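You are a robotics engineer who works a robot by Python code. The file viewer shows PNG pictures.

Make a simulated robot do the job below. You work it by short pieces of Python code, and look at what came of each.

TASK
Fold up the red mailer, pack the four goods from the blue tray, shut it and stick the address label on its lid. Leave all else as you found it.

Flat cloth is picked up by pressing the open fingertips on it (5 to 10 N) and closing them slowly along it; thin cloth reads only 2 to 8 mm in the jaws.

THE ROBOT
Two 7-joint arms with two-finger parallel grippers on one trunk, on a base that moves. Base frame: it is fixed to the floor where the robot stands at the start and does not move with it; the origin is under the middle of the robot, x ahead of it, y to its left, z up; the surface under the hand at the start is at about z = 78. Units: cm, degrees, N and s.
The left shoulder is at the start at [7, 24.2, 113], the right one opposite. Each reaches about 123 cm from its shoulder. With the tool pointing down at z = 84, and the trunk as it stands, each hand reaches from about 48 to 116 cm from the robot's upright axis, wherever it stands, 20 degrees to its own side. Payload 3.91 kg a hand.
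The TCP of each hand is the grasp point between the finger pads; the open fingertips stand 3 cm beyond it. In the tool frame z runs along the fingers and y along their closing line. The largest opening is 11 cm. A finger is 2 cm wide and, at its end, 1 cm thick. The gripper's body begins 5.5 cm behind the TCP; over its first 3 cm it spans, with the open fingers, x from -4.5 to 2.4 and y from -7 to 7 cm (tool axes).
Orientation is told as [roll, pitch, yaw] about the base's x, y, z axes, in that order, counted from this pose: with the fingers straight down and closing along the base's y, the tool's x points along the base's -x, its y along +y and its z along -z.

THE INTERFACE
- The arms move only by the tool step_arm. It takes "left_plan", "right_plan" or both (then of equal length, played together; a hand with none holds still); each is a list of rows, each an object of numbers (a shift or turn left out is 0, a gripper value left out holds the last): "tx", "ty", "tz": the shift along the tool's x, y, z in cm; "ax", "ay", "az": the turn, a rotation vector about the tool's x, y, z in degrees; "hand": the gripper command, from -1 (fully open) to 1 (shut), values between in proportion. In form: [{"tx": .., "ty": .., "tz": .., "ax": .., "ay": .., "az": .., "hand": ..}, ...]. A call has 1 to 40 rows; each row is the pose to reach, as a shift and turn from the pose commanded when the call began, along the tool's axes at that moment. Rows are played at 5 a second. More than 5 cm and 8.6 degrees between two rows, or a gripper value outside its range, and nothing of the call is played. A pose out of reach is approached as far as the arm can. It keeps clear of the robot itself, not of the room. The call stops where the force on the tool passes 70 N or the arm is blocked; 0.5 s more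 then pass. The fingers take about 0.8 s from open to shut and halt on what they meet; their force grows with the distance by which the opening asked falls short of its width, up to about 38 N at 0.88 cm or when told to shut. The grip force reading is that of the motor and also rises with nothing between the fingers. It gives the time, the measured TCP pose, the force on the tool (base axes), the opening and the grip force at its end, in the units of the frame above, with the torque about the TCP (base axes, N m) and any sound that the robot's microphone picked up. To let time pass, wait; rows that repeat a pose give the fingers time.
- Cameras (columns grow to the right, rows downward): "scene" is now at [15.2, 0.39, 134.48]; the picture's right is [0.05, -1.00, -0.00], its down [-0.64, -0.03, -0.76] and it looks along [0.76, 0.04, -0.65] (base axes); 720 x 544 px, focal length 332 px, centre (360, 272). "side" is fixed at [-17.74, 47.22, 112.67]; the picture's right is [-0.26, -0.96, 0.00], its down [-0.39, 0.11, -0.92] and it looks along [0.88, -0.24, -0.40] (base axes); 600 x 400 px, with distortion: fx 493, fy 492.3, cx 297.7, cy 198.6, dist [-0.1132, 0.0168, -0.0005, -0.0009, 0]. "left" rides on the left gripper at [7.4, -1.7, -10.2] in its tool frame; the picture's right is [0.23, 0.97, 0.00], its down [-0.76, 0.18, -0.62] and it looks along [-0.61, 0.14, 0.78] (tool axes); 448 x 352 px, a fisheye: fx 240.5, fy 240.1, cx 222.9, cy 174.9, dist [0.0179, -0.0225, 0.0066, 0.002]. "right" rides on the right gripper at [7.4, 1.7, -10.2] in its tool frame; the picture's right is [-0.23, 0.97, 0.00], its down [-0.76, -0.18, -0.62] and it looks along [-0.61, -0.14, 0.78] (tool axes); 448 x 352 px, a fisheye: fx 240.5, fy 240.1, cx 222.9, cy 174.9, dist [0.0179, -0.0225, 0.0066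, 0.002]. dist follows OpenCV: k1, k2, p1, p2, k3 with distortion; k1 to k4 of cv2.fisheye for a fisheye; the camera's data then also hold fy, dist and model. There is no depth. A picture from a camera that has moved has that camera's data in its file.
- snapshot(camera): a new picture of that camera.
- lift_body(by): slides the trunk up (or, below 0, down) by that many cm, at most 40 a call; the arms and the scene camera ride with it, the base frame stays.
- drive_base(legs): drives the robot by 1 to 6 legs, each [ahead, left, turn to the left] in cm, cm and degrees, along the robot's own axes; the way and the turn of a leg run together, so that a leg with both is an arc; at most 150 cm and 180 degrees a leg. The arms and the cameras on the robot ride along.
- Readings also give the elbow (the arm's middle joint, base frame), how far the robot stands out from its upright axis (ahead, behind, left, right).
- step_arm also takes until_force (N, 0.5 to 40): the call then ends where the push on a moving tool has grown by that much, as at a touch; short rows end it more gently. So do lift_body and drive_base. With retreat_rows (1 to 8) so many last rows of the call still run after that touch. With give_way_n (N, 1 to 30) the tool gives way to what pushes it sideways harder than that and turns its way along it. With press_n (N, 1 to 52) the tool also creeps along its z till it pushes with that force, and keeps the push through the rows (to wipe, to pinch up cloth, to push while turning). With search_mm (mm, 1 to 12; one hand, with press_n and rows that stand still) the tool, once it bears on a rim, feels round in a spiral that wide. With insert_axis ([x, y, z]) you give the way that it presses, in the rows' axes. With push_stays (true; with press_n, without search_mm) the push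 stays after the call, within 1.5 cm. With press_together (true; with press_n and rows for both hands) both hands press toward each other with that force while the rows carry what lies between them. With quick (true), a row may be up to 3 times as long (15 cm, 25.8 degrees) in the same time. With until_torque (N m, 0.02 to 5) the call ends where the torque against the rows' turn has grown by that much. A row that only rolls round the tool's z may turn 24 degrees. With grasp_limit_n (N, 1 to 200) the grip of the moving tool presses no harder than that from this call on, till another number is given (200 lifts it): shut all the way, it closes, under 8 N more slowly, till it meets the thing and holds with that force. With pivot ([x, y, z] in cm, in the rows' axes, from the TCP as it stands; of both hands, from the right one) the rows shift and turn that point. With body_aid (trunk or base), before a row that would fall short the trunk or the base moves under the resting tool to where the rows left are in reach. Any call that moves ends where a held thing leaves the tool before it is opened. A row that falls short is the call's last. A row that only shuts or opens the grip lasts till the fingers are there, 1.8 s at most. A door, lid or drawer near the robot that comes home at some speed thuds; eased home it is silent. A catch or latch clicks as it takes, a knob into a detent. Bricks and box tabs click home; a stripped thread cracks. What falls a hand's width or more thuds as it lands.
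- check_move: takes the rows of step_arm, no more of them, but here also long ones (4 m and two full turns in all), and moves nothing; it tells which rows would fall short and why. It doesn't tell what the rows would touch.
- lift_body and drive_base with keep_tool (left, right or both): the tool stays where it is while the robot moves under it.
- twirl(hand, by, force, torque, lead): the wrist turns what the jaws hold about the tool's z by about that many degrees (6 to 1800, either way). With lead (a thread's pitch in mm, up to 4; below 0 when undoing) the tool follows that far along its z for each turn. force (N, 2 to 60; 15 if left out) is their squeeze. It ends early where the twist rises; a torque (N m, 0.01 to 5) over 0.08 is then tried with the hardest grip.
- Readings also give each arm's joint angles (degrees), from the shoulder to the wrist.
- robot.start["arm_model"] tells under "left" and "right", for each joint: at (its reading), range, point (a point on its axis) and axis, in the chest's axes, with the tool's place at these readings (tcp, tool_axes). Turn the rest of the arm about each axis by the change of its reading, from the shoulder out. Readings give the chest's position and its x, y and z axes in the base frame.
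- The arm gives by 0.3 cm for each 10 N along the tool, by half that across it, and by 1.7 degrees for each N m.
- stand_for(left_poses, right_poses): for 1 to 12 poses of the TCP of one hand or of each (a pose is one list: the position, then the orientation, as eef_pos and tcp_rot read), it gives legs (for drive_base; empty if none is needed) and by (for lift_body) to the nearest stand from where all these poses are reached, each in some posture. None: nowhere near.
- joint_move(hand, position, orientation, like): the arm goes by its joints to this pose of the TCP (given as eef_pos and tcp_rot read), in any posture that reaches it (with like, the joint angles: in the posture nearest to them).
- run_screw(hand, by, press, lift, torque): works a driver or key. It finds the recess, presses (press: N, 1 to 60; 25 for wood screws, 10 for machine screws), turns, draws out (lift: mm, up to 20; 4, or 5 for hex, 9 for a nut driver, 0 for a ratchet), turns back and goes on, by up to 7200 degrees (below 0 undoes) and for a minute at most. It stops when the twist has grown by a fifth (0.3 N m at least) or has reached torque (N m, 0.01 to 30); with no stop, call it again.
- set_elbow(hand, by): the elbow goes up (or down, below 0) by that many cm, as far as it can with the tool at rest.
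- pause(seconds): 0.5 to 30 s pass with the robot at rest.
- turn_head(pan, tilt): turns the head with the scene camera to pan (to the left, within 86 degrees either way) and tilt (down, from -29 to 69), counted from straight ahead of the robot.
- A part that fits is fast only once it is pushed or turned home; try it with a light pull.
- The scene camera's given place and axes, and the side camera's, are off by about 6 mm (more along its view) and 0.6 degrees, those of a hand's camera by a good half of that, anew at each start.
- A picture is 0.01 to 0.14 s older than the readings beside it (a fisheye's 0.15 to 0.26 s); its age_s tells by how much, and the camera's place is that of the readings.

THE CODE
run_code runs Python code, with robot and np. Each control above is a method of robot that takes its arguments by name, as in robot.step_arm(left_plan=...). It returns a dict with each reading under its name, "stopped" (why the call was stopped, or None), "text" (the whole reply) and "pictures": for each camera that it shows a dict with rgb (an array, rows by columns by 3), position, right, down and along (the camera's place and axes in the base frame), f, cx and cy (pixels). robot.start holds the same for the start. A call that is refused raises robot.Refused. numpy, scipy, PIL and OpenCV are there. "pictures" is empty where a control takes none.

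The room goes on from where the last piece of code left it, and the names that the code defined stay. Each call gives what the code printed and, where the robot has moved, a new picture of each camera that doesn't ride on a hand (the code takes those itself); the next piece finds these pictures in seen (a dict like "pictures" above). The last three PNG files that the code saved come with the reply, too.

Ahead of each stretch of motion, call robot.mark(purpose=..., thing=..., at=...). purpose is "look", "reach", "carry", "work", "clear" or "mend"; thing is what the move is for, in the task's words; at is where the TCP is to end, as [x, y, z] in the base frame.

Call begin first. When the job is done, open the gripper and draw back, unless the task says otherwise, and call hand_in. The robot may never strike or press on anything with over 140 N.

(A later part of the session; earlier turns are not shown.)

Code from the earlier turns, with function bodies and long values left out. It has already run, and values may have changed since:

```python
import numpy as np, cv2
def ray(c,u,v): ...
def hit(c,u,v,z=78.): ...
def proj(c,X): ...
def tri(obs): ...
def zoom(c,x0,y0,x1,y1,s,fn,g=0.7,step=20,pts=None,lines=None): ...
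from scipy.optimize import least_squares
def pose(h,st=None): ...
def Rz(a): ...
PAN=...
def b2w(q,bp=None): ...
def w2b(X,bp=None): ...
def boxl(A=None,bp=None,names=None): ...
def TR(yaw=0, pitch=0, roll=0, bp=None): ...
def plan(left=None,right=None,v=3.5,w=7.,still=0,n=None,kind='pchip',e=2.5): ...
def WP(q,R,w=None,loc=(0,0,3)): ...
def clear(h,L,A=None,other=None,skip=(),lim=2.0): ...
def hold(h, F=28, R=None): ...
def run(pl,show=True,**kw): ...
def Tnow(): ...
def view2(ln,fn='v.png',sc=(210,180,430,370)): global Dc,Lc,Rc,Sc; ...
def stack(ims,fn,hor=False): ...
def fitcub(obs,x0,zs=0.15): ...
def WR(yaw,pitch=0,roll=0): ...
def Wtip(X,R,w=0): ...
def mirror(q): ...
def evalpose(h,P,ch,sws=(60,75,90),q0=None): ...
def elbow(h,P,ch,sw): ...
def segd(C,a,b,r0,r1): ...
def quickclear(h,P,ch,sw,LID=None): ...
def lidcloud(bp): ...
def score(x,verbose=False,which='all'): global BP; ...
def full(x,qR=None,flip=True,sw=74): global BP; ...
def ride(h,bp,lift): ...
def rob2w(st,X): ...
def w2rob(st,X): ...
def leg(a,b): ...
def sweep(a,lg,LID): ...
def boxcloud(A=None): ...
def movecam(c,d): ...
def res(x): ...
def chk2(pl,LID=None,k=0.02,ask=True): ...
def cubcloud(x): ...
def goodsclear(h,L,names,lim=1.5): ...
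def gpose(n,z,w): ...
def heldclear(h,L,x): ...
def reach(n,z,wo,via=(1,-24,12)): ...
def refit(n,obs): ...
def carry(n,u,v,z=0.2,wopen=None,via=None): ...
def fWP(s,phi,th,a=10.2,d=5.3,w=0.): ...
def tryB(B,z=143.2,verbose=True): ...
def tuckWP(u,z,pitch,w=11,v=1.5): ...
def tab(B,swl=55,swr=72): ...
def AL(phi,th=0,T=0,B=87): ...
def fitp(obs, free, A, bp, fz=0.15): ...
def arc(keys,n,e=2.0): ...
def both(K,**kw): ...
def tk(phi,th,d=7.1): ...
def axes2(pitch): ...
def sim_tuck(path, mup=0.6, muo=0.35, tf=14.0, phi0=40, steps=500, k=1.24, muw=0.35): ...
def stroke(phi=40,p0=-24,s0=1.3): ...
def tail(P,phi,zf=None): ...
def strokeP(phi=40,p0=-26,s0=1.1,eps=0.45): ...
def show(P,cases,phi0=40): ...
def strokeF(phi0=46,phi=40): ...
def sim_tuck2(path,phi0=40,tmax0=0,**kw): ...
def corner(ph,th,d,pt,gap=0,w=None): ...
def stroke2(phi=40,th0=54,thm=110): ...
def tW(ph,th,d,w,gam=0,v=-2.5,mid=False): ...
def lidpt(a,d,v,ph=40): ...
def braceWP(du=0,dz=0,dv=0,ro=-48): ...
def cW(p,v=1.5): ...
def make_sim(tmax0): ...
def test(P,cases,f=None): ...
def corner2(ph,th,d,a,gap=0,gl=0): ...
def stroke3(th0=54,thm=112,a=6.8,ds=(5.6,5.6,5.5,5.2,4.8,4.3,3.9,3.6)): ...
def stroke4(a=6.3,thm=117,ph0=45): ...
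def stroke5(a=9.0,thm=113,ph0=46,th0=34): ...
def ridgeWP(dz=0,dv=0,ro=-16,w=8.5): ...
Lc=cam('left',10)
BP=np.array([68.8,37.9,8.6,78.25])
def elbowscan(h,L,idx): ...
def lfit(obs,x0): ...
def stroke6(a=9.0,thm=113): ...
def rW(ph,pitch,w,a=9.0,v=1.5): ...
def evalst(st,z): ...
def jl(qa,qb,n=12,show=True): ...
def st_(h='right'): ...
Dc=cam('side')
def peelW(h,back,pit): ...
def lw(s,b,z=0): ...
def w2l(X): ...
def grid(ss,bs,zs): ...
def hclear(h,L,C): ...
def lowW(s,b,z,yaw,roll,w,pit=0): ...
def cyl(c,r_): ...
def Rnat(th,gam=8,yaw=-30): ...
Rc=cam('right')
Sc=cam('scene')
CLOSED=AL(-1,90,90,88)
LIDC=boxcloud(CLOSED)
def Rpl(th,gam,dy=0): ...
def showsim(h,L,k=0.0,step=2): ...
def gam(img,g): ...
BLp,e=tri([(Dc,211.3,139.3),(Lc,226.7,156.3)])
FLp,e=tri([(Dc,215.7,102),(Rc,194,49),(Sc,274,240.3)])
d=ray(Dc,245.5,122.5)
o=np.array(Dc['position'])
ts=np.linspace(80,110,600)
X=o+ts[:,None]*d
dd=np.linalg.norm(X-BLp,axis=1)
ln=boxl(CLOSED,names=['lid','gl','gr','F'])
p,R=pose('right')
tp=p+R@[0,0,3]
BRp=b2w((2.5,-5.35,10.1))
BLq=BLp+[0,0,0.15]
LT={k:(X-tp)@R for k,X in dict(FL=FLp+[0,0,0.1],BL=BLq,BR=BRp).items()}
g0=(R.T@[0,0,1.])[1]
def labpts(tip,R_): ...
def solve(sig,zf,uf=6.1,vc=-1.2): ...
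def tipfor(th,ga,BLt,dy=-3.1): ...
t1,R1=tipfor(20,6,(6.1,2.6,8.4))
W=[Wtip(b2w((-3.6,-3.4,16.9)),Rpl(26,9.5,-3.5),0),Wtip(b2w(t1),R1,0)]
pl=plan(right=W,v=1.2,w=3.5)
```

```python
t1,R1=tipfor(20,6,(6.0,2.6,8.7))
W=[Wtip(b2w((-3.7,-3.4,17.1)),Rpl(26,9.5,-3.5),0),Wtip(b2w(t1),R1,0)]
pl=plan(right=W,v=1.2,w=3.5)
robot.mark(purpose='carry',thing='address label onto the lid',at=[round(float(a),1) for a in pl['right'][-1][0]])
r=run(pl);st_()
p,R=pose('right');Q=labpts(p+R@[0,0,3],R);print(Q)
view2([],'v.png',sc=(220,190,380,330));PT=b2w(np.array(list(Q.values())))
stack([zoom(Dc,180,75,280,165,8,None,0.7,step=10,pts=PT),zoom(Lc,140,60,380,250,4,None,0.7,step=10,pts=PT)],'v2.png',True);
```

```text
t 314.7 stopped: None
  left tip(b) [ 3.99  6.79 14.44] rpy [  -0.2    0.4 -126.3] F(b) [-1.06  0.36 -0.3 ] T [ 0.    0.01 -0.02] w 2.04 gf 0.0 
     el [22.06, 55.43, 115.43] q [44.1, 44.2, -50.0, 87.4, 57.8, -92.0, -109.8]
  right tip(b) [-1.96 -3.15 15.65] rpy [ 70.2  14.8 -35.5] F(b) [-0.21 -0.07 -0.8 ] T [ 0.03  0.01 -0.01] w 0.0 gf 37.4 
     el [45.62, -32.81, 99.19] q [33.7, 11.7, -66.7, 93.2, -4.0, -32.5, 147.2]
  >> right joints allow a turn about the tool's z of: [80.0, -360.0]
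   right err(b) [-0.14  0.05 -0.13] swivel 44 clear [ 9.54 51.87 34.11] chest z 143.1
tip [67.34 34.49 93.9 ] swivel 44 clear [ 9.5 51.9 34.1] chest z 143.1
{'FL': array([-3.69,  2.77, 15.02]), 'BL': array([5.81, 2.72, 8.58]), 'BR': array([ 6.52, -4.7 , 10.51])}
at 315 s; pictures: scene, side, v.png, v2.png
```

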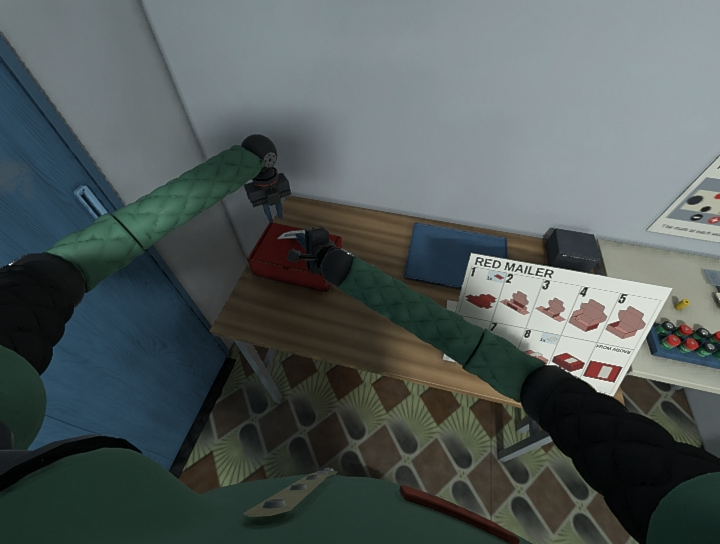

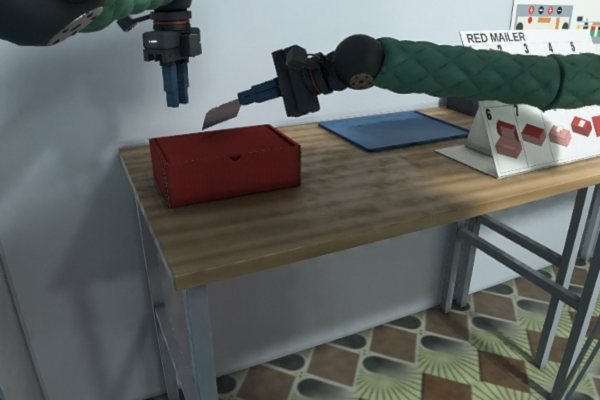

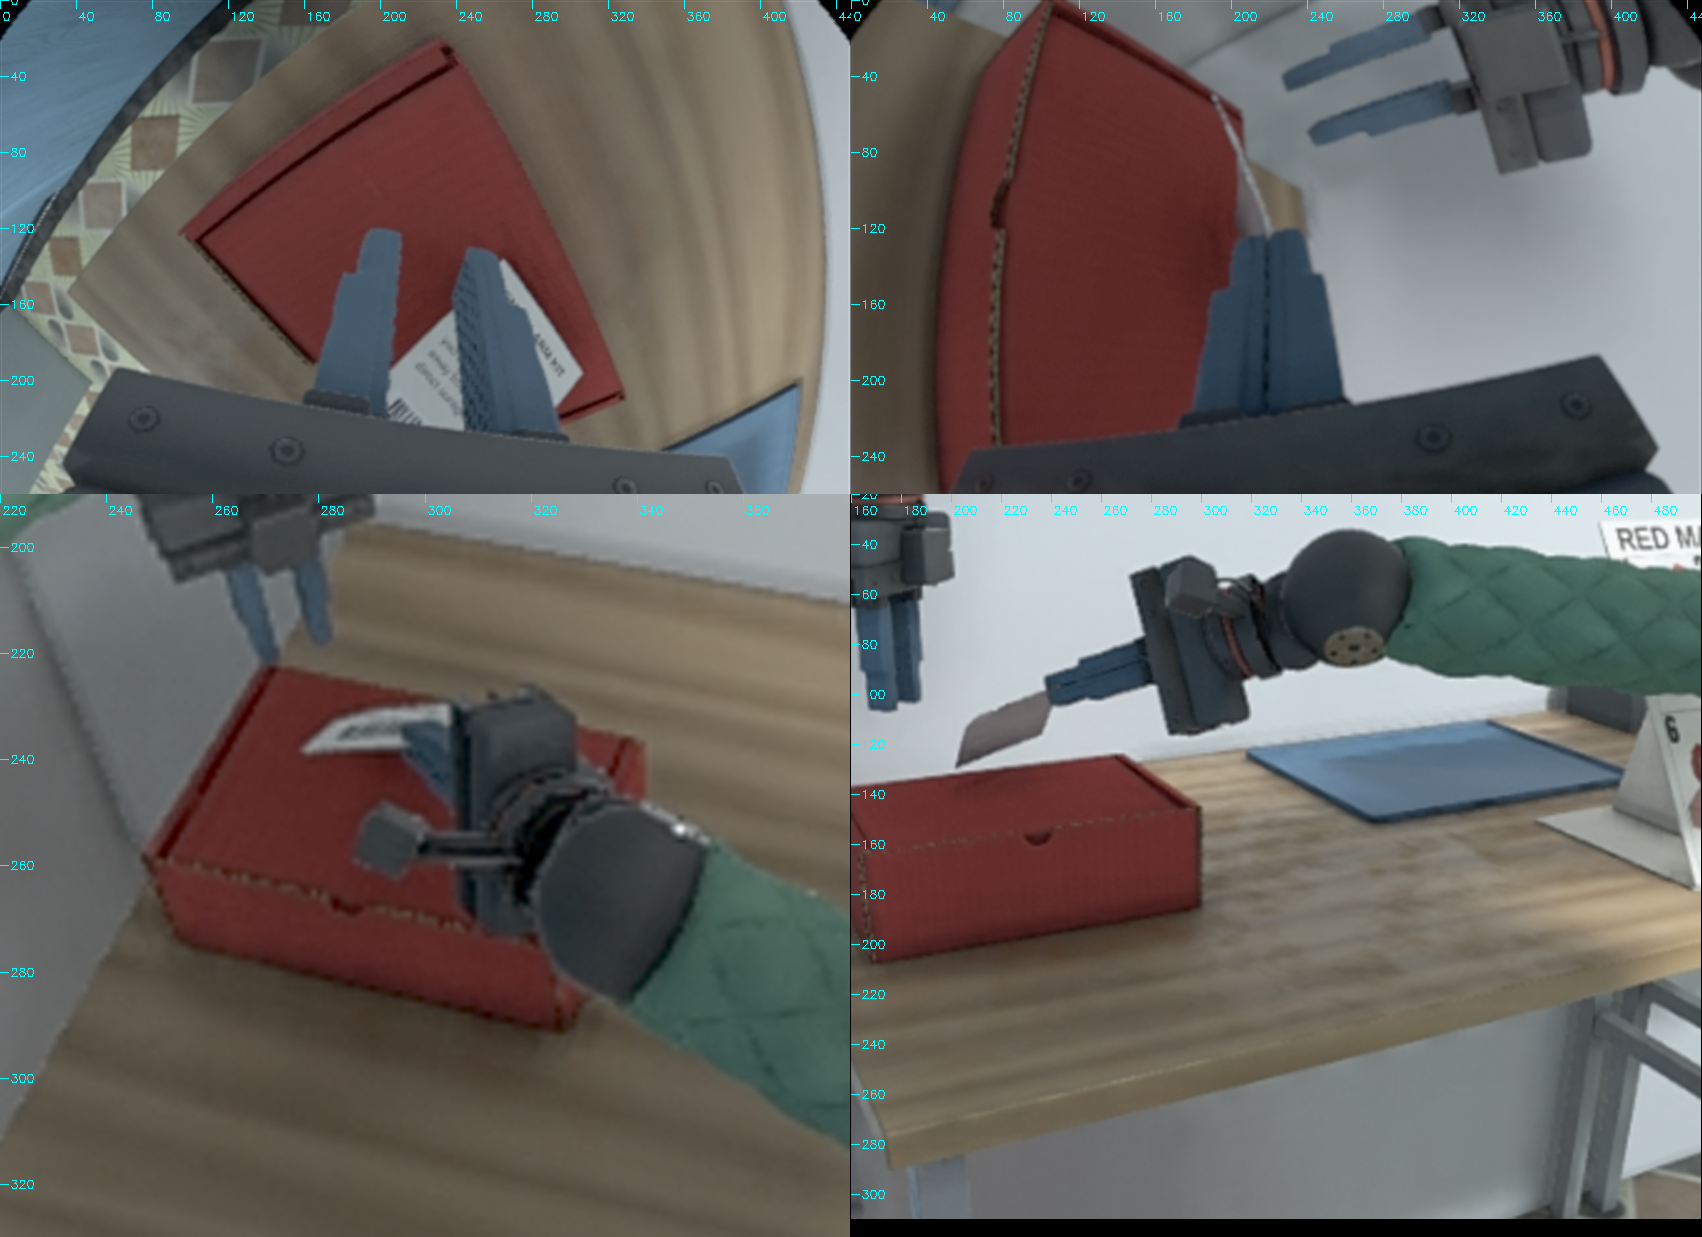

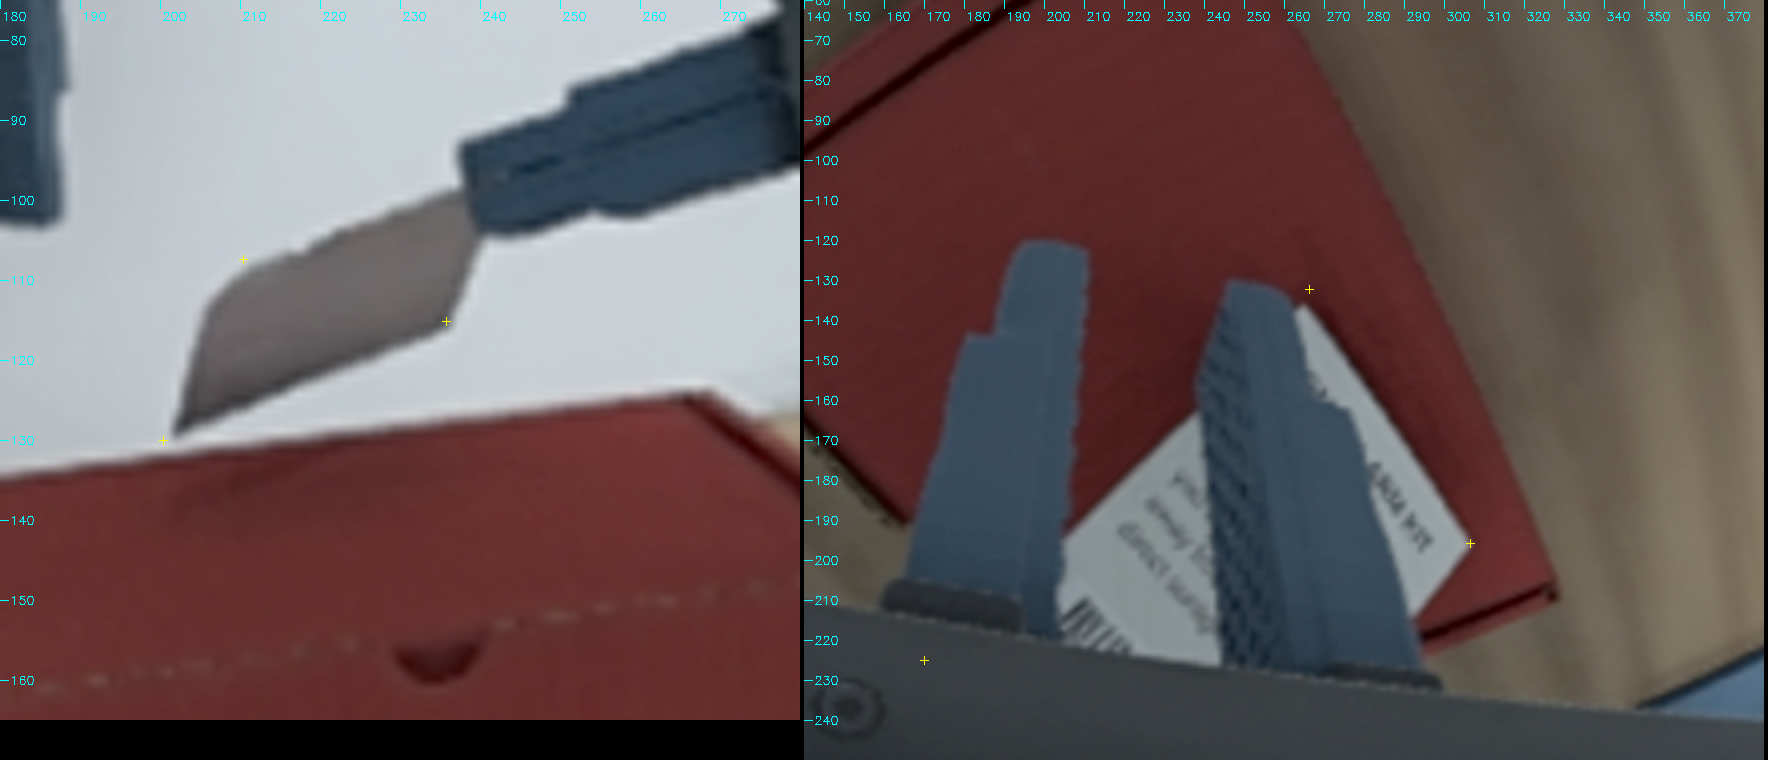

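```python
BLp,e=tri([(Dc,201.7,129.3-1),(Lc,264.7,136)]);print('BL',w2b(BLp).round(2),e)
BRp,e=tri([(Dc,235.7,116-1),(Lc,306.7,195.5)]);print('BR',w2b(BRp).round(2),e,np.linalg.norm(BLp-BRp))
tp=p+R@[0,0,3];print('tip',w2b(tp),np.linalg.norm(BLp-tp),np.linalg.norm(BRp-tp))
print('lid back edge by left cam',[w2b(hit(Lc,*x,BP[3]+7.7)).round(2) for x in[(263,66),(300,138),(326,205)]])
dBL,dBR=np.linalg.norm(BLp-tp),np.linalg.norm(BRp-tp)
BLt=np.array([6.15,2.55,7.7]);BRt=np.array([6.15,-5.07,7.7])
for h in(7.0,6,5,4,3,2.6):
    f=lambda x:[np.linalg.norm(np.r_[x,7.6+h]-BLt)-dBL,np.linalg.norm(np.r_[x,7.6+h]-BRt)-dBR]
    print(h,least_squares(f,[-3,-3.]).x.round(2))
```

```text
BL [5.54 2.58 8.94] [array([-0.3,  0.2]), array([0.4, 0.8])]
BR [ 6.53 -4.66 10.53] [array([-0.1,  0.1]), array([0.1, 0.2])] 7.475881652966489
tip [-1.96 -3.15 15.65] 11.578063921885056 10.027734261302589
lid back edge by left cam [array([8.32, 7.93, 7.7 ]), array([8.31, 0.03, 7.7 ]), array([  8.01, -10.61,   7.7 ])]
7.0 [-0.95 -3.46]
6 [-1.8  -3.46]
5 [-2.45 -3.46]
4 [-2.95 -3.46]
3 [-3.31 -3.46]
2.6 [-3.43 -3.46]
at 315 s; pictures: none, as the robot has not moved
```

```python
W=[Wtip(b2w((-1.4,-3.2,14.7)),Rpl(20,6,-3.1),0),Wtip(b2w((-2.35,-3.4,12.7)),Rpl(22,6.5,-3.1),0),Wtip(b2w((-3.28,-3.46,10.45)),Rpl(26,8.5,-3.1),0)]
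WL=[WP((4.3,3.0,13.8),TR(-135,0,0),2),WP((4.1,-0.7,11.8),TR(-135,0,0),2),WP((4.0,-1.25,9.4),TR(-135,0,0),2)]
pl=plan(right=W,left=WL,v={'right':0.8,'left':1.3},w=3.5)
chk2(pl,LIDC,k=0.01)
SK=('fel','bel','fer','ber','dl','dr','T','il','ir')
clear('right',pl['right'],CLOSED,other=pl['left'],lim=5,skip=SK)
for a,b in zip(pl['right'],pl['left']): print(w2b(a[0]+a[1]@[0,0,3]).round(1),w2b(b[0]+b[1]@[0,0,3]).round(1))
```

```text
{'left': 11, 'right': 11} every row is in reach
   left arm card/leftwall/backwall/box [41.7 10.9 20.9 19.5] q [  43.   38.  -53.   85.   54.  -90. -106.] sw 63.0
   right arm card/leftwall/backwall/box [ 9.1 51.8 33.3 11.7] q [ 30.  10. -63.  89.   7. -33. 138.] sw 39.0
right 11 near: {('body', 'F'): (1.22, 8), ('body', 'lid'): (2.15, 7), ('body', 'or'): (0.86, 8), ('body', 'gr'): (1.05, 8), ('f-', 'lid'): (1.76, 10), ('f+', 'lid'): (2.59, 10), ('f-', 'F'): (3.42, 10), ('f-', 'gr'): (4.52, 10), ('f+', 'F'): (4.83, 10), ('f-', 'or'): (4.87, 10)}
[-1.9 -3.2 15.6] [ 4.   6.5 14.4]
[-1.6 -3.2 15.3] [ 4.1  5.8 14.4]
[-1.4 -3.2 14.7] [ 4.2  4.6 14.2]
[-1.6 -3.2 14.1] [ 4.3  3.4 13.9]
[-1.9 -3.3 13.5] [ 4.3  2.2 13.6]
[-2.2 -3.4 12.9] [ 4.2  1.  13.1]
[-2.5 -3.4 12.3] [ 4.2 -0.  12.5]
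[-2.8 -3.4 11.7] [ 4.1 -0.8 11.6]
[-3.1 -3.5 11. ] [ 4.  -1.2 10.4]
[-3.2 -3.5 10.6] [ 4.  -1.2  9.6]
[-3.3 -3.5 10.4] [ 4.  -1.2  9.4]
at 315 s; pictures: scene, side
```

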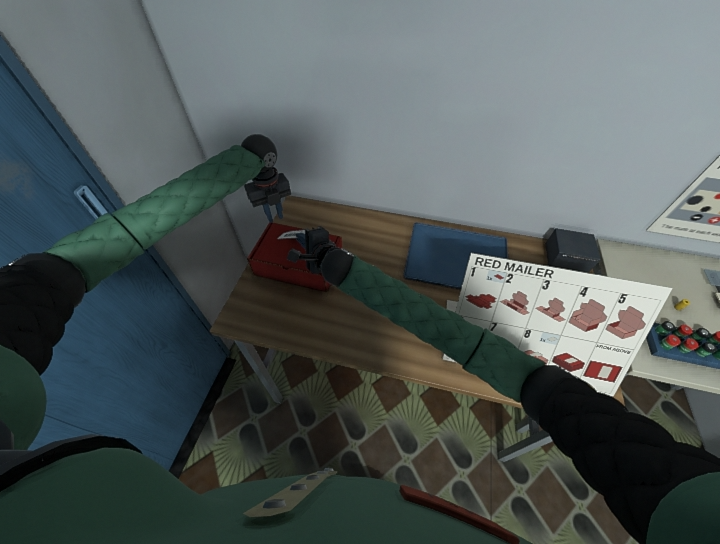

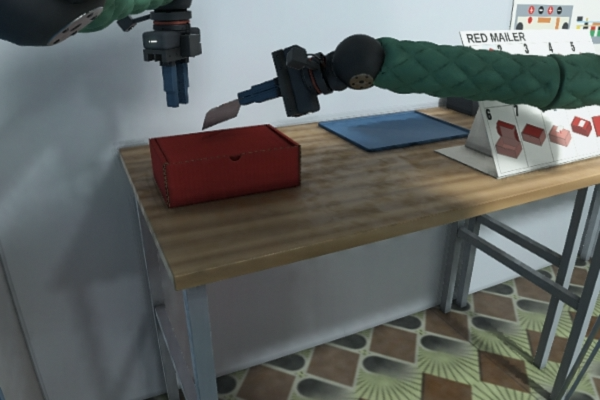

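```python
W=[Wtip(b2w((-1.4,-3.2,14.7)),Rpl(20.5,6.3,-3.1),0),Wtip(b2w((-2.35,-3.4,12.7)),Rpl(23.5,8,-3.1),0),Wtip(b2w((-3.25,-3.46,10.45)),Rpl(27.5,11,-3.1),0)]
pl=plan(right=W,left=WL,v={'right':0.8,'left':1.3},w=3.5)
clear('right',pl['right'],CLOSED,other=pl['left'],lim=2,skip=SK)
robot.mark(purpose='carry',thing='address label onto the lid',at=[round(float(a),1) for a in pl['right'][-1][0]])
r=run(pl);st_()
LQ=b2w([(6.15,2.55,7.7),(6.15,-5.07,7.7),(-5.28,-5.07,7.7),(-5.28,2.55,7.7),(6.15,2.55,7.7)])
view2([LQ],'v.png',sc=(220,190,380,330))
```

```text
right 11 near: {('body', 'or'): (1.22, 10), ('body', 'gr'): (1.4, 10), ('body', 'F'): (1.58, 10), ('f-', 'lid'): (1.78, 10)}
t 317.3 stopped: None
  left tip(b) [ 3.76 -1.29  9.24] rpy [  -0.4    0.  -126.3] F(b) [-0.52 -0.12  0.6 ] T [0.01 0.02 0.01] w 2.04 gf 0.1 
     el [24.13, 51.71, 112.14] q [42.5, 38.7, -52.8, 86.8, 54.2, -90.7, -105.0]
  right tip(b) [-3.11 -3.58 10.57] rpy [ 59.7  19.8 -37.5] F(b) [-0.2   0.03  0.4 ] T [-0.01  0.01 -0.03] w 0.0 gf 37.5 
     el [47.87, -33.28, 100.84] q [36.9, 12.7, -71.4, 90.8, 8.3, -35.2, 147.3]
  >> left joints allow a turn about the tool's z of: [70.0, -240.0]
  >> right joints allow a turn about the tool's z of: [70.0, -360.0]
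   left err(b) [-0.22 -0.06 -0.16] swivel 63 clear [41.48 14.29 21.87] chest z 142.93
   right err(b) [ 0.13 -0.12  0.11] swivel 49 clear [ 8.22 52.09 34.39] chest z 142.93
tip [66.26 33.9  88.82] swivel 49 clear [ 8.2 52.1 34.4] chest z 142.93
at 317 s; pictures: scene, side, v.png
```

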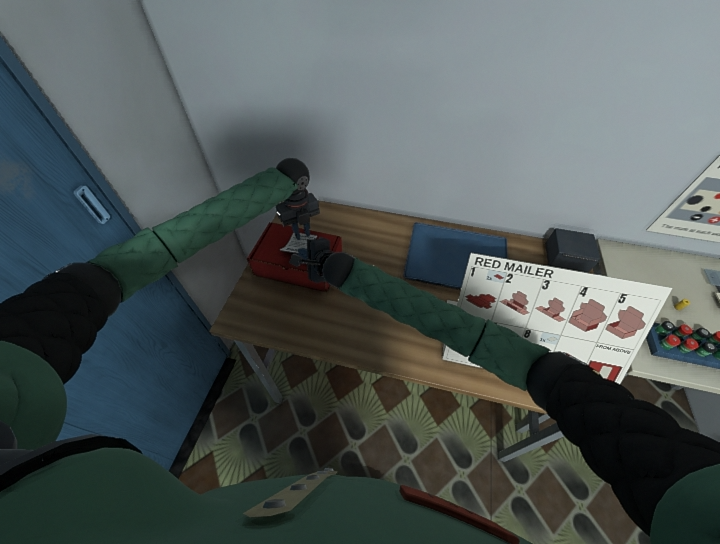

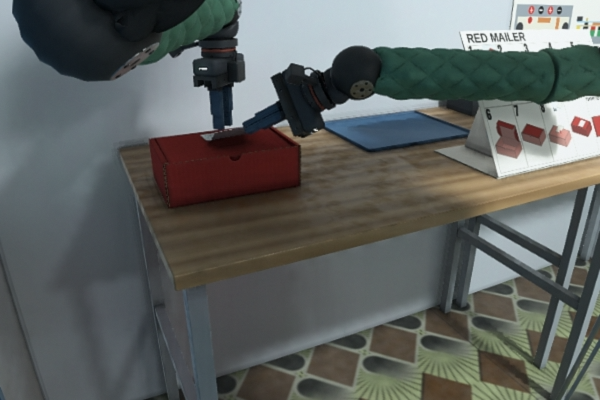

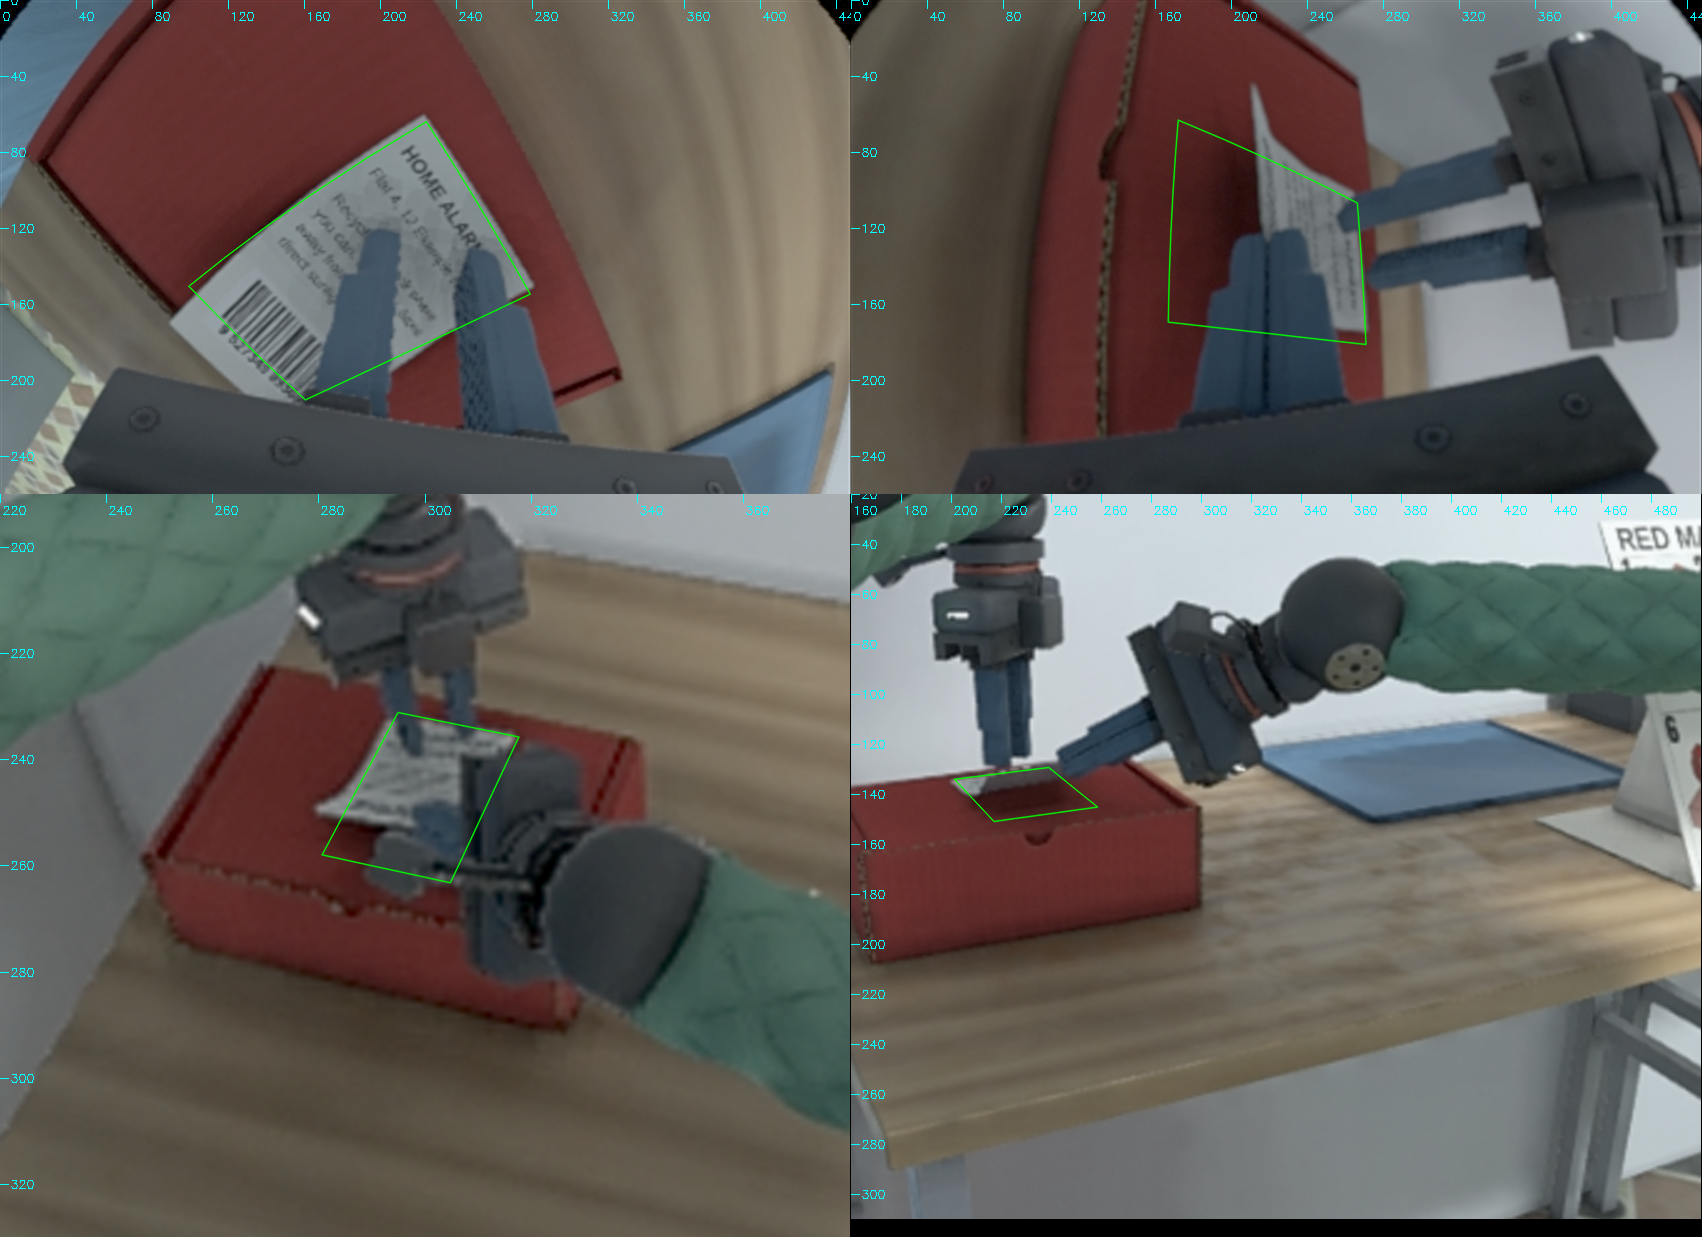

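```python
tg=WP((4.3,-1.25,8.1),TR(-135,0,0),2)
robot.mark(purpose='work',thing='address label (press it onto the lid)',at=[round(float(a),1) for a in tg[0]])
r=run(plan(left=[tg],n=2),show=False)
r=hold('left',12)
view2([],'v.png',sc=(220,190,380,330))
```

```text
t 319.3 stopped: None
  left tip(b) [ 4.3  -0.88  7.79] rpy [   0.4    0.3 -126.3] F(b) [-3.04  0.66 13.4 ] T [ 0.02 -0.09  0.01] w 2.04 gf 0.0 
     el [24.39, 51.18, 111.55] q [42.1, 38.0, -52.9, 84.7, 53.6, -88.4, -106.2]
  right tip(b) [-3.07 -3.55 10.54] rpy [ 59.9  19.9 -37.4] F(b) [ 1.64  1.47 -1.  ] T [ 0.09 -0.04  0.08] w 0.0 gf 38.0 
     el [48.06, -33.31, 101.09] q [37.0, 12.6, -71.5, 90.4, 8.5, -34.8, 147.2]
  >> left joints allow a turn about the tool's z of: [70.0, -240.0]
at 319 s; pictures: scene, side, v.png
```

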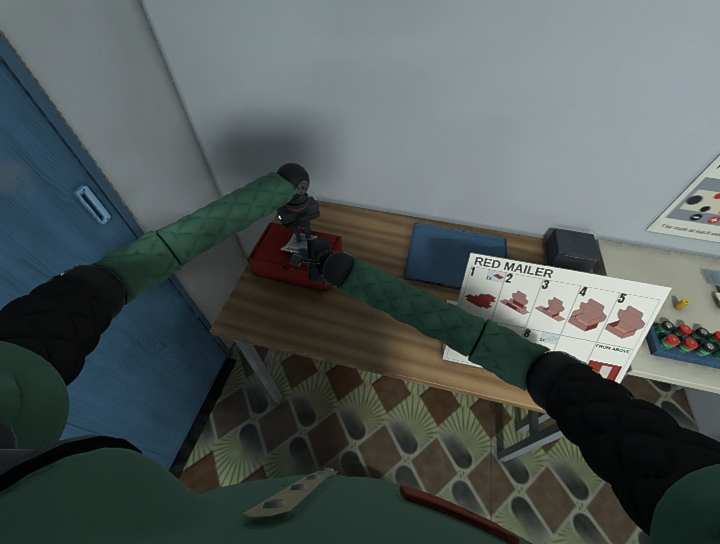

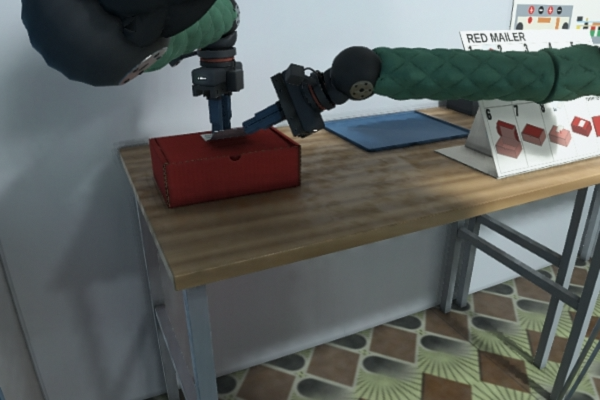

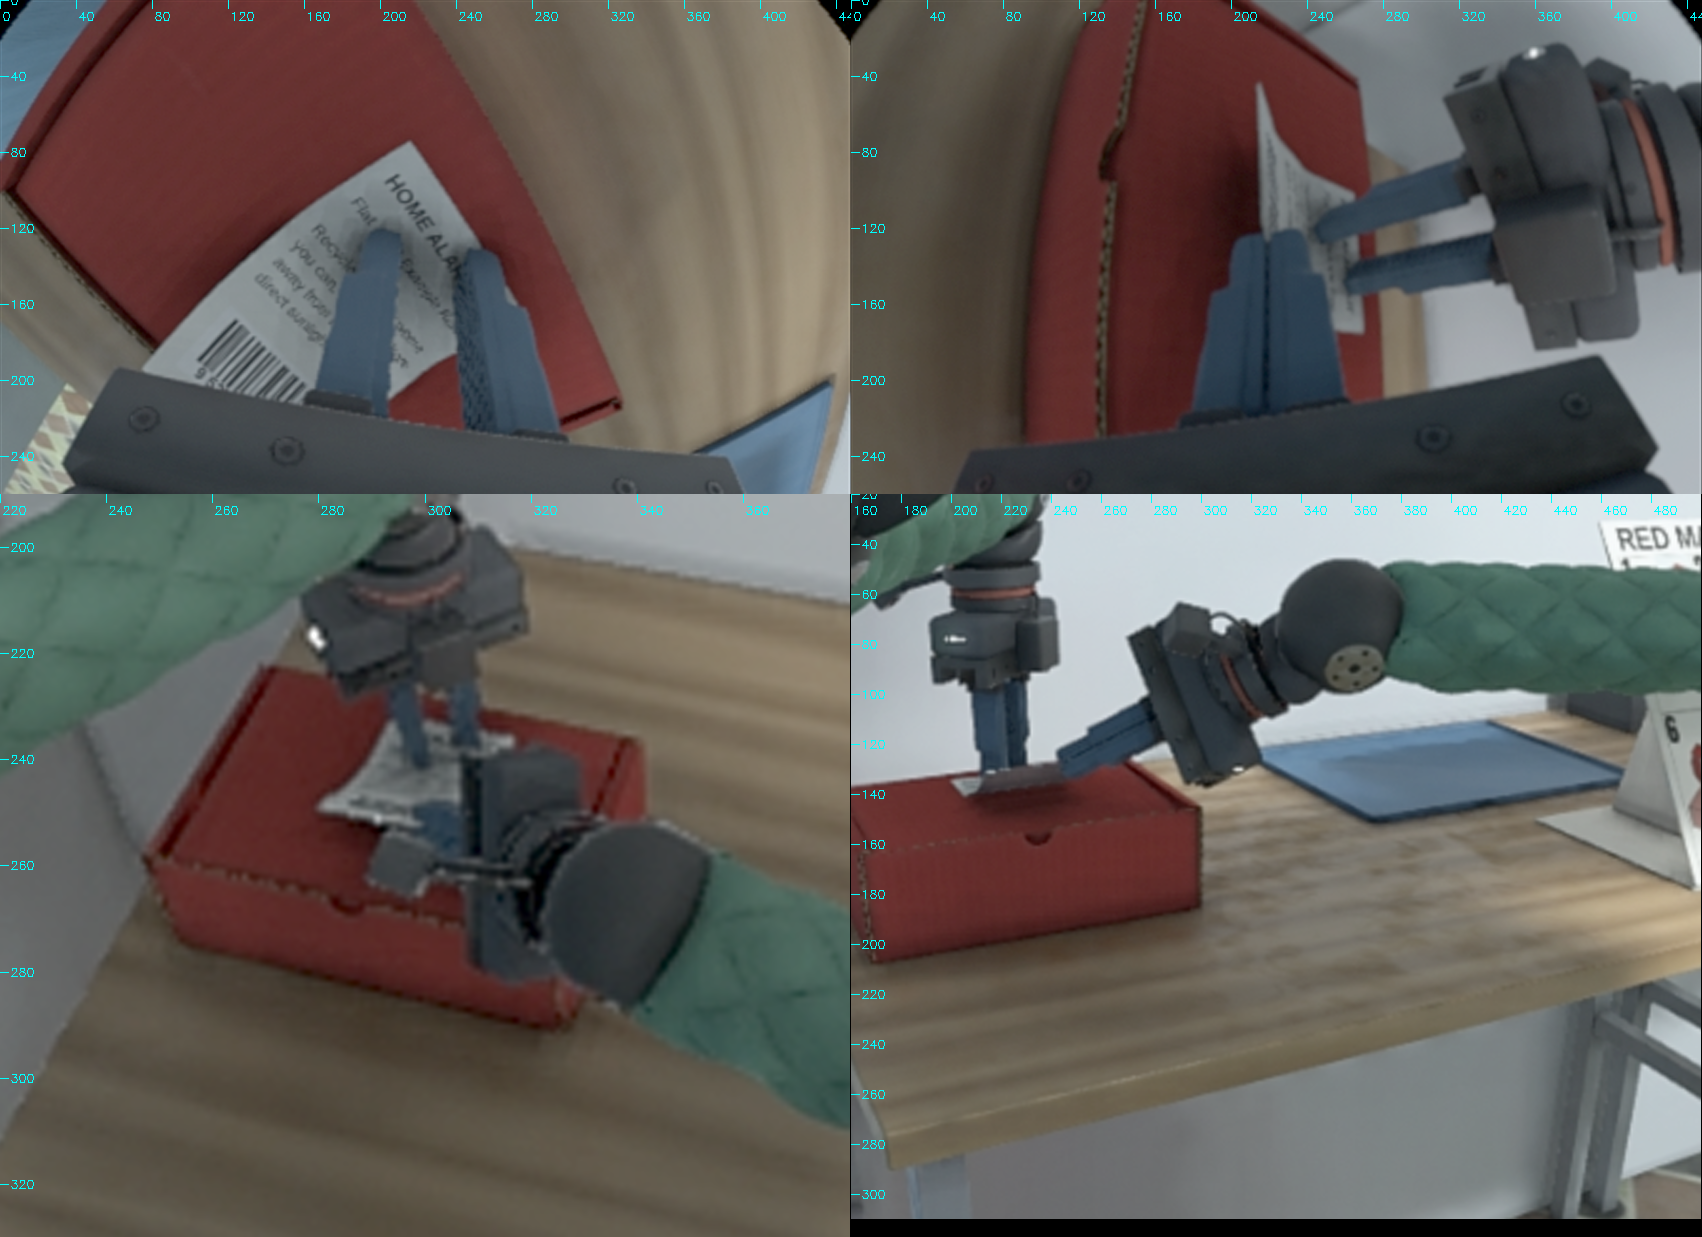

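```python
def holdW(u,v,z,yaw,tilt,w=0.5):
    R_=Rz(BP[2])@WR(yaw-90,0,90-tilt);return (b2w((u,v,z))-R_@[0,-w/2-1,3],R_,w)
wp=[(4.6,-1.0),(5.2,0.6),(2,0.7),(-4.1,0.7),(-4.1,-3.0),(0,-3.0),(5.2,-3.0)]
LW=[WP((u,v,7.7),TR(-135,0,0),2) for u,v in wp]
for u,v,yaw,tilt in[(-4,-9.7,50,33),(-4,-9.7,50,38),(-4.5,-9.7,45,36),(-4,-9.7,60,33),(-2,-9.7,80,33)]:
    H_=holdW(u,v,7.6,yaw,tilt);print(u,v,yaw,tilt)
    clear('left',LW,CLOSED,other=[H_],lim=6,skip=tuple(PAN));clear('right',[H_],CLOSED,lim=2,skip=SK)
    showsim('right',[H_]*2,0,5)
```

```text
-4 -9.7 50 33
left 7 near: {('body', 'otherhand'): (3.25, 4), ('f+', 'otherhand'): (2.8, 4), ('f-', 'otherhand'): (5.27, 4), ('wrist', 'otherhand'): (5.88, 4)}
right 1 near: {('f-', 'F'): (1.68, 0), ('f+', 'lid'): (1.31, 0), ('f-', 'lid'): (0.09, 0), ('f-', 'or'): (0.96, 0), ('f+', 'gr'): (1.9, 0), ('f-', 'gr'): (0.54, 0)}
0 [ 42.  18. -79.  93.   6. -40. 138.] el [ 52. -37. 105.] wr [57. 13. 99.] tip [67. 28. 87.] sw 59 clr [ 6.8 56.8 35. ]
1 [ 42.  18. -79.  93.   6. -40. 138.] el [ 52. -37. 105.] wr [57. 13. 99.] tip [67. 28. 87.] sw 59 clr [ 6.8 56.8 35. ]
max dq [0. 0. 0. 0. 0. 0. 0.]
-4 -9.7 50 38
left 7 near: {('body', 'otherhand'): (2.3, 4), ('f+', 'otherhand'): (2.68, 4), ('f-', 'otherhand'): (5.18, 4), ('wrist', 'otherhand'): (5.11, 4)}
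right 1 near: {('f-', 'F'): (1.89, 0), ('f+', 'lid'): (1.23, 0), ('f-', 'lid'): (0.09, 0), ('f-', 'or'): (1.11, 0), ('f+', 'gr'): (1.95, 0), ('f-', 'gr'): (0.62, 0)}
0 [ 45.  17. -82.  93.  12. -43. 137.] el [ 54. -36. 107.] wr [ 58.  14. 100.] tip [67. 28. 87.] sw 62 clr [ 6.6 56.3 34.6]
1 [ 45.  17. -82.  93.  12. -43. 137.] el [ 54. -36. 107.] wr [ 58.  14. 100.] tip [67. 28. 87.] sw 62 clr [ 6.6 56.3 34.6]
max dq [0. 0. 0. 0. 0. 0. 0.]
-4.5 -9.7 45 36
left 7 near: {('body', 'otherhand'): (3.14, 4), ('f+', 'otherhand'): (2.86, 4), ('f-', 'otherhand'): (5.13, 4), ('wrist', 'otherhand'): (5.58, 4)}
right 1 near: {('f-', 'F'): (1.41, 0), ('f+', 'lid'): (1.27, 0), ('f-', 'lid'): (0.11, 0), ('f-', 'or'): (1.07, 0), ('f+', 'gr'): (1.87, 0), ('f-', 'gr'): (0.58, 0)}
0 [ 41.  16. -78.  94.   5. -47. 140.] el [ 51. -36. 104.] wr [ 56.  14. 100.] tip [66. 28. 87.] sw 57 clr [ 7.9 56.  35.8]
1 [ 41.  16. -78.  94.   5. -47. 140.] el [ 51. -36. 104.] wr [ 56.  14. 100.] tip [66. 28. 87.] sw 57 clr [ 7.9 56.  35.8]
max dq [0. 0. 0. 0. 0. 0. 0.]
-4 -9.7 60 33
left 7 near: {('body', 'otherhand'): (3.04, 4), ('f+', 'otherhand'): (2.91, 4), ('f-', 'otherhand'): (5.19, 4), ('wrist', 'otherhand'): (5.96, 4)}
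right 1 near: {('f-', 'F'): (1.91, 0), ('f+', 'lid'): (1.31, 0), ('f-', 'lid'): (0.07, 0), ('f-', 'or'): (0.96, 0), ('f-', 'gr'): (0.57, 0)}
0 [ 48.  20. -86.  92.  16. -30. 132.] el [ 56. -38. 109.] wr [60. 11. 99.] tip [67. 28. 87.] sw 68 clr [ 4.8 57.7 33.9]
1 [ 48.  20. -86.  92.  16. -30. 132.] el [ 56. -38. 109.] wr [60. 11. 99.] tip [67. 28. 87.] sw 68 clr [ 4.8 57.7 33.9]
max dq [0. 0. 0. 0. 0. 0. 0.]
-2 -9.7 80 33
left 7 near: {('body', 'otherhand'): (2.3, 4), ('f+', 'otherhand'): (2.84, 4), ('f-', 'otherhand'): (5.35, 5), ('wrist', 'otherhand'): (5.84, 4)}
right 1 near: {('f+', 'lid'): (1.27, 0), ('f-', 'lid'): (0.07, 0), ('f-', 'or'): (0.96, 0), ('f-', 'gr'): (0.7, 0)}
0 [  71.   17. -113.   84.   46.   -4.  117.] el [ 65. -33. 124.] wr [68. 10. 99.] tip [68. 29. 87.] sw 100 clr [ 1.5 59.  29.2]
1 [  71.   17. -113.   84.   46.   -4.  117.] el [ 65. -33. 124.] wr [68. 10. 99.] tip [68. 29. 87.] sw 100 clr [ 1.5 59.  29.2]
max dq [0. 0. 0. 0. 0. 0. 0.]
at 319 s; pictures: none, as the robot has not moved
```

```python
p,R=pose('right');H_=holdW(-4.2,-9.5,8.0,46,34,0.8)
t_=w2b(p+R@[0,0,3])
W=[(p+[0,0,0.1],R,1.4),Wtip(b2w(t_+[-1.5,-2.2,0.0]),R,1.4),Wtip(b2w((-4.6,-7.9,10.2)),Rpl(13,25,-4),1.1),H_]
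pl=plan(right=W,v=1.3,w=6)
pl['right']=[(p,R,1.4)]+[(a,b,1.4 if i<5 else 0.8) for i,(a,b,c) in enumerate(pl['right'])]
chk2(pl,LIDC,k=0.01);clear('right',pl['right'],CLOSED,lim=2.5,skip=SK)
for a in pl['right']: print(w2b(a[0]+a[1]@[0,-a[2]/2,3]).round(1),a[2])
```

```text
{'right': 10} every row is in reach
   right arm card/leftwall/backwall/box [ 7.8 52.1 34.  12.1] q [ 35.  15. -71.  94.   5. -45. 132.] sw 49.0
right 10 near: {('body', 'F'): (1.56, 0), ('f-', 'lid'): (0.48, 9), ('body', 'lid'): (2.48, 0), ('body', 'or'): (1.21, 0), ('body', 'gr'): (1.38, 0), ('f-', 'F'): (1.83, 9), ('f-', 'gr'): (0.97, 9), ('f+', 'lid'): (1.94, 9), ('f-', 'or'): (1.4, 9)}
[-3.5 -3.6 10. ] 1.4
[-3.5 -3.6 10. ] 1.4
[-3.7 -3.9 10.1] 1.4
[-4.5 -4.9 10. ] 1.4
[-5. -6. 10.] 1.4
[-5.1 -7.2  9.8] 1.4
[-4.8 -7.9  9.9] 0.8
[-4.4 -8.7  9.5] 0.8
[-4. -9.  9.] 0.8
[-3.8 -9.1  8.8] 0.8
at 319 s; pictures: scene, side
```

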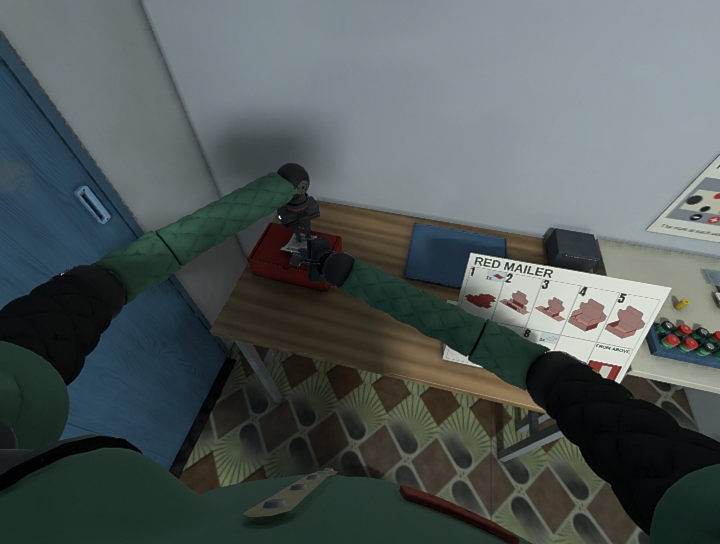

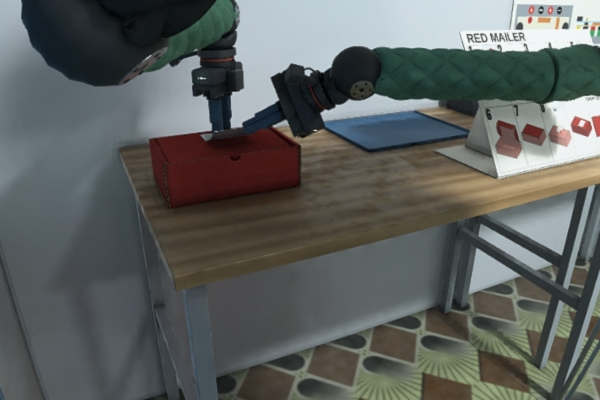

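```python
H_=holdW(-4.2,-9.5,8.0,46,34,1.4)
W=[Wtip(b2w(t_+[-1.5,-2.2,0.1]),R,1.4),Wtip(b2w((-4.6,-7.9,10.4)),Rpl(13,25,-4),1.4),H_]
pl=plan(right=W,v=1.3,w=6)
pl['right']=[(p,R,1.4)]+[(a,b,1.4) for a,b,c in pl['right']]
robot.mark(purpose='clear',thing='address label (let go of its corner)',at=[round(float(a),1) for a in pl['right'][-1][0]])
r=run(pl,until_force=8);st_()
view2([],'v.png',sc=(220,190,380,330))
```

```text
t 322.7 stopped: None
  left tip(b) [ 4.35 -0.89  7.78] rpy [   0.5    0.3 -126.3] F(b) [-2.29  0.25 12.5 ] T [-0.03 -0.17  0.  ] w 2.04 gf 0.1 
     el [24.39, 51.18, 111.55] q [42.0, 38.0, -52.9, 84.8, 53.5, -88.2, -106.1]
  right tip(b) [-3.77 -8.62  9.5 ] rpy [ 55.6   0.  -35.5] F(b) [ 1.07 -0.26  0.4 ] T [-0.02  0.02 -0.03] w 1.39 gf 0.1 
     el [50.92, -36.25, 103.52] q [40.6, 16.7, -77.6, 95.5, 3.5, -46.3, 139.8]
  >> right joints allow a turn about the tool's z of: [90.0, -360.0]
   right err(b) [-0.23  0.21  0.1 ] swivel 56 clear [ 8.37 55.73 35.84] chest z 143.06
tip [66.36 28.82 87.75] swivel 56 clear [ 8.4 55.7 35.8] chest z 143.06
at 323 s; pictures: scene, side, v.png
```

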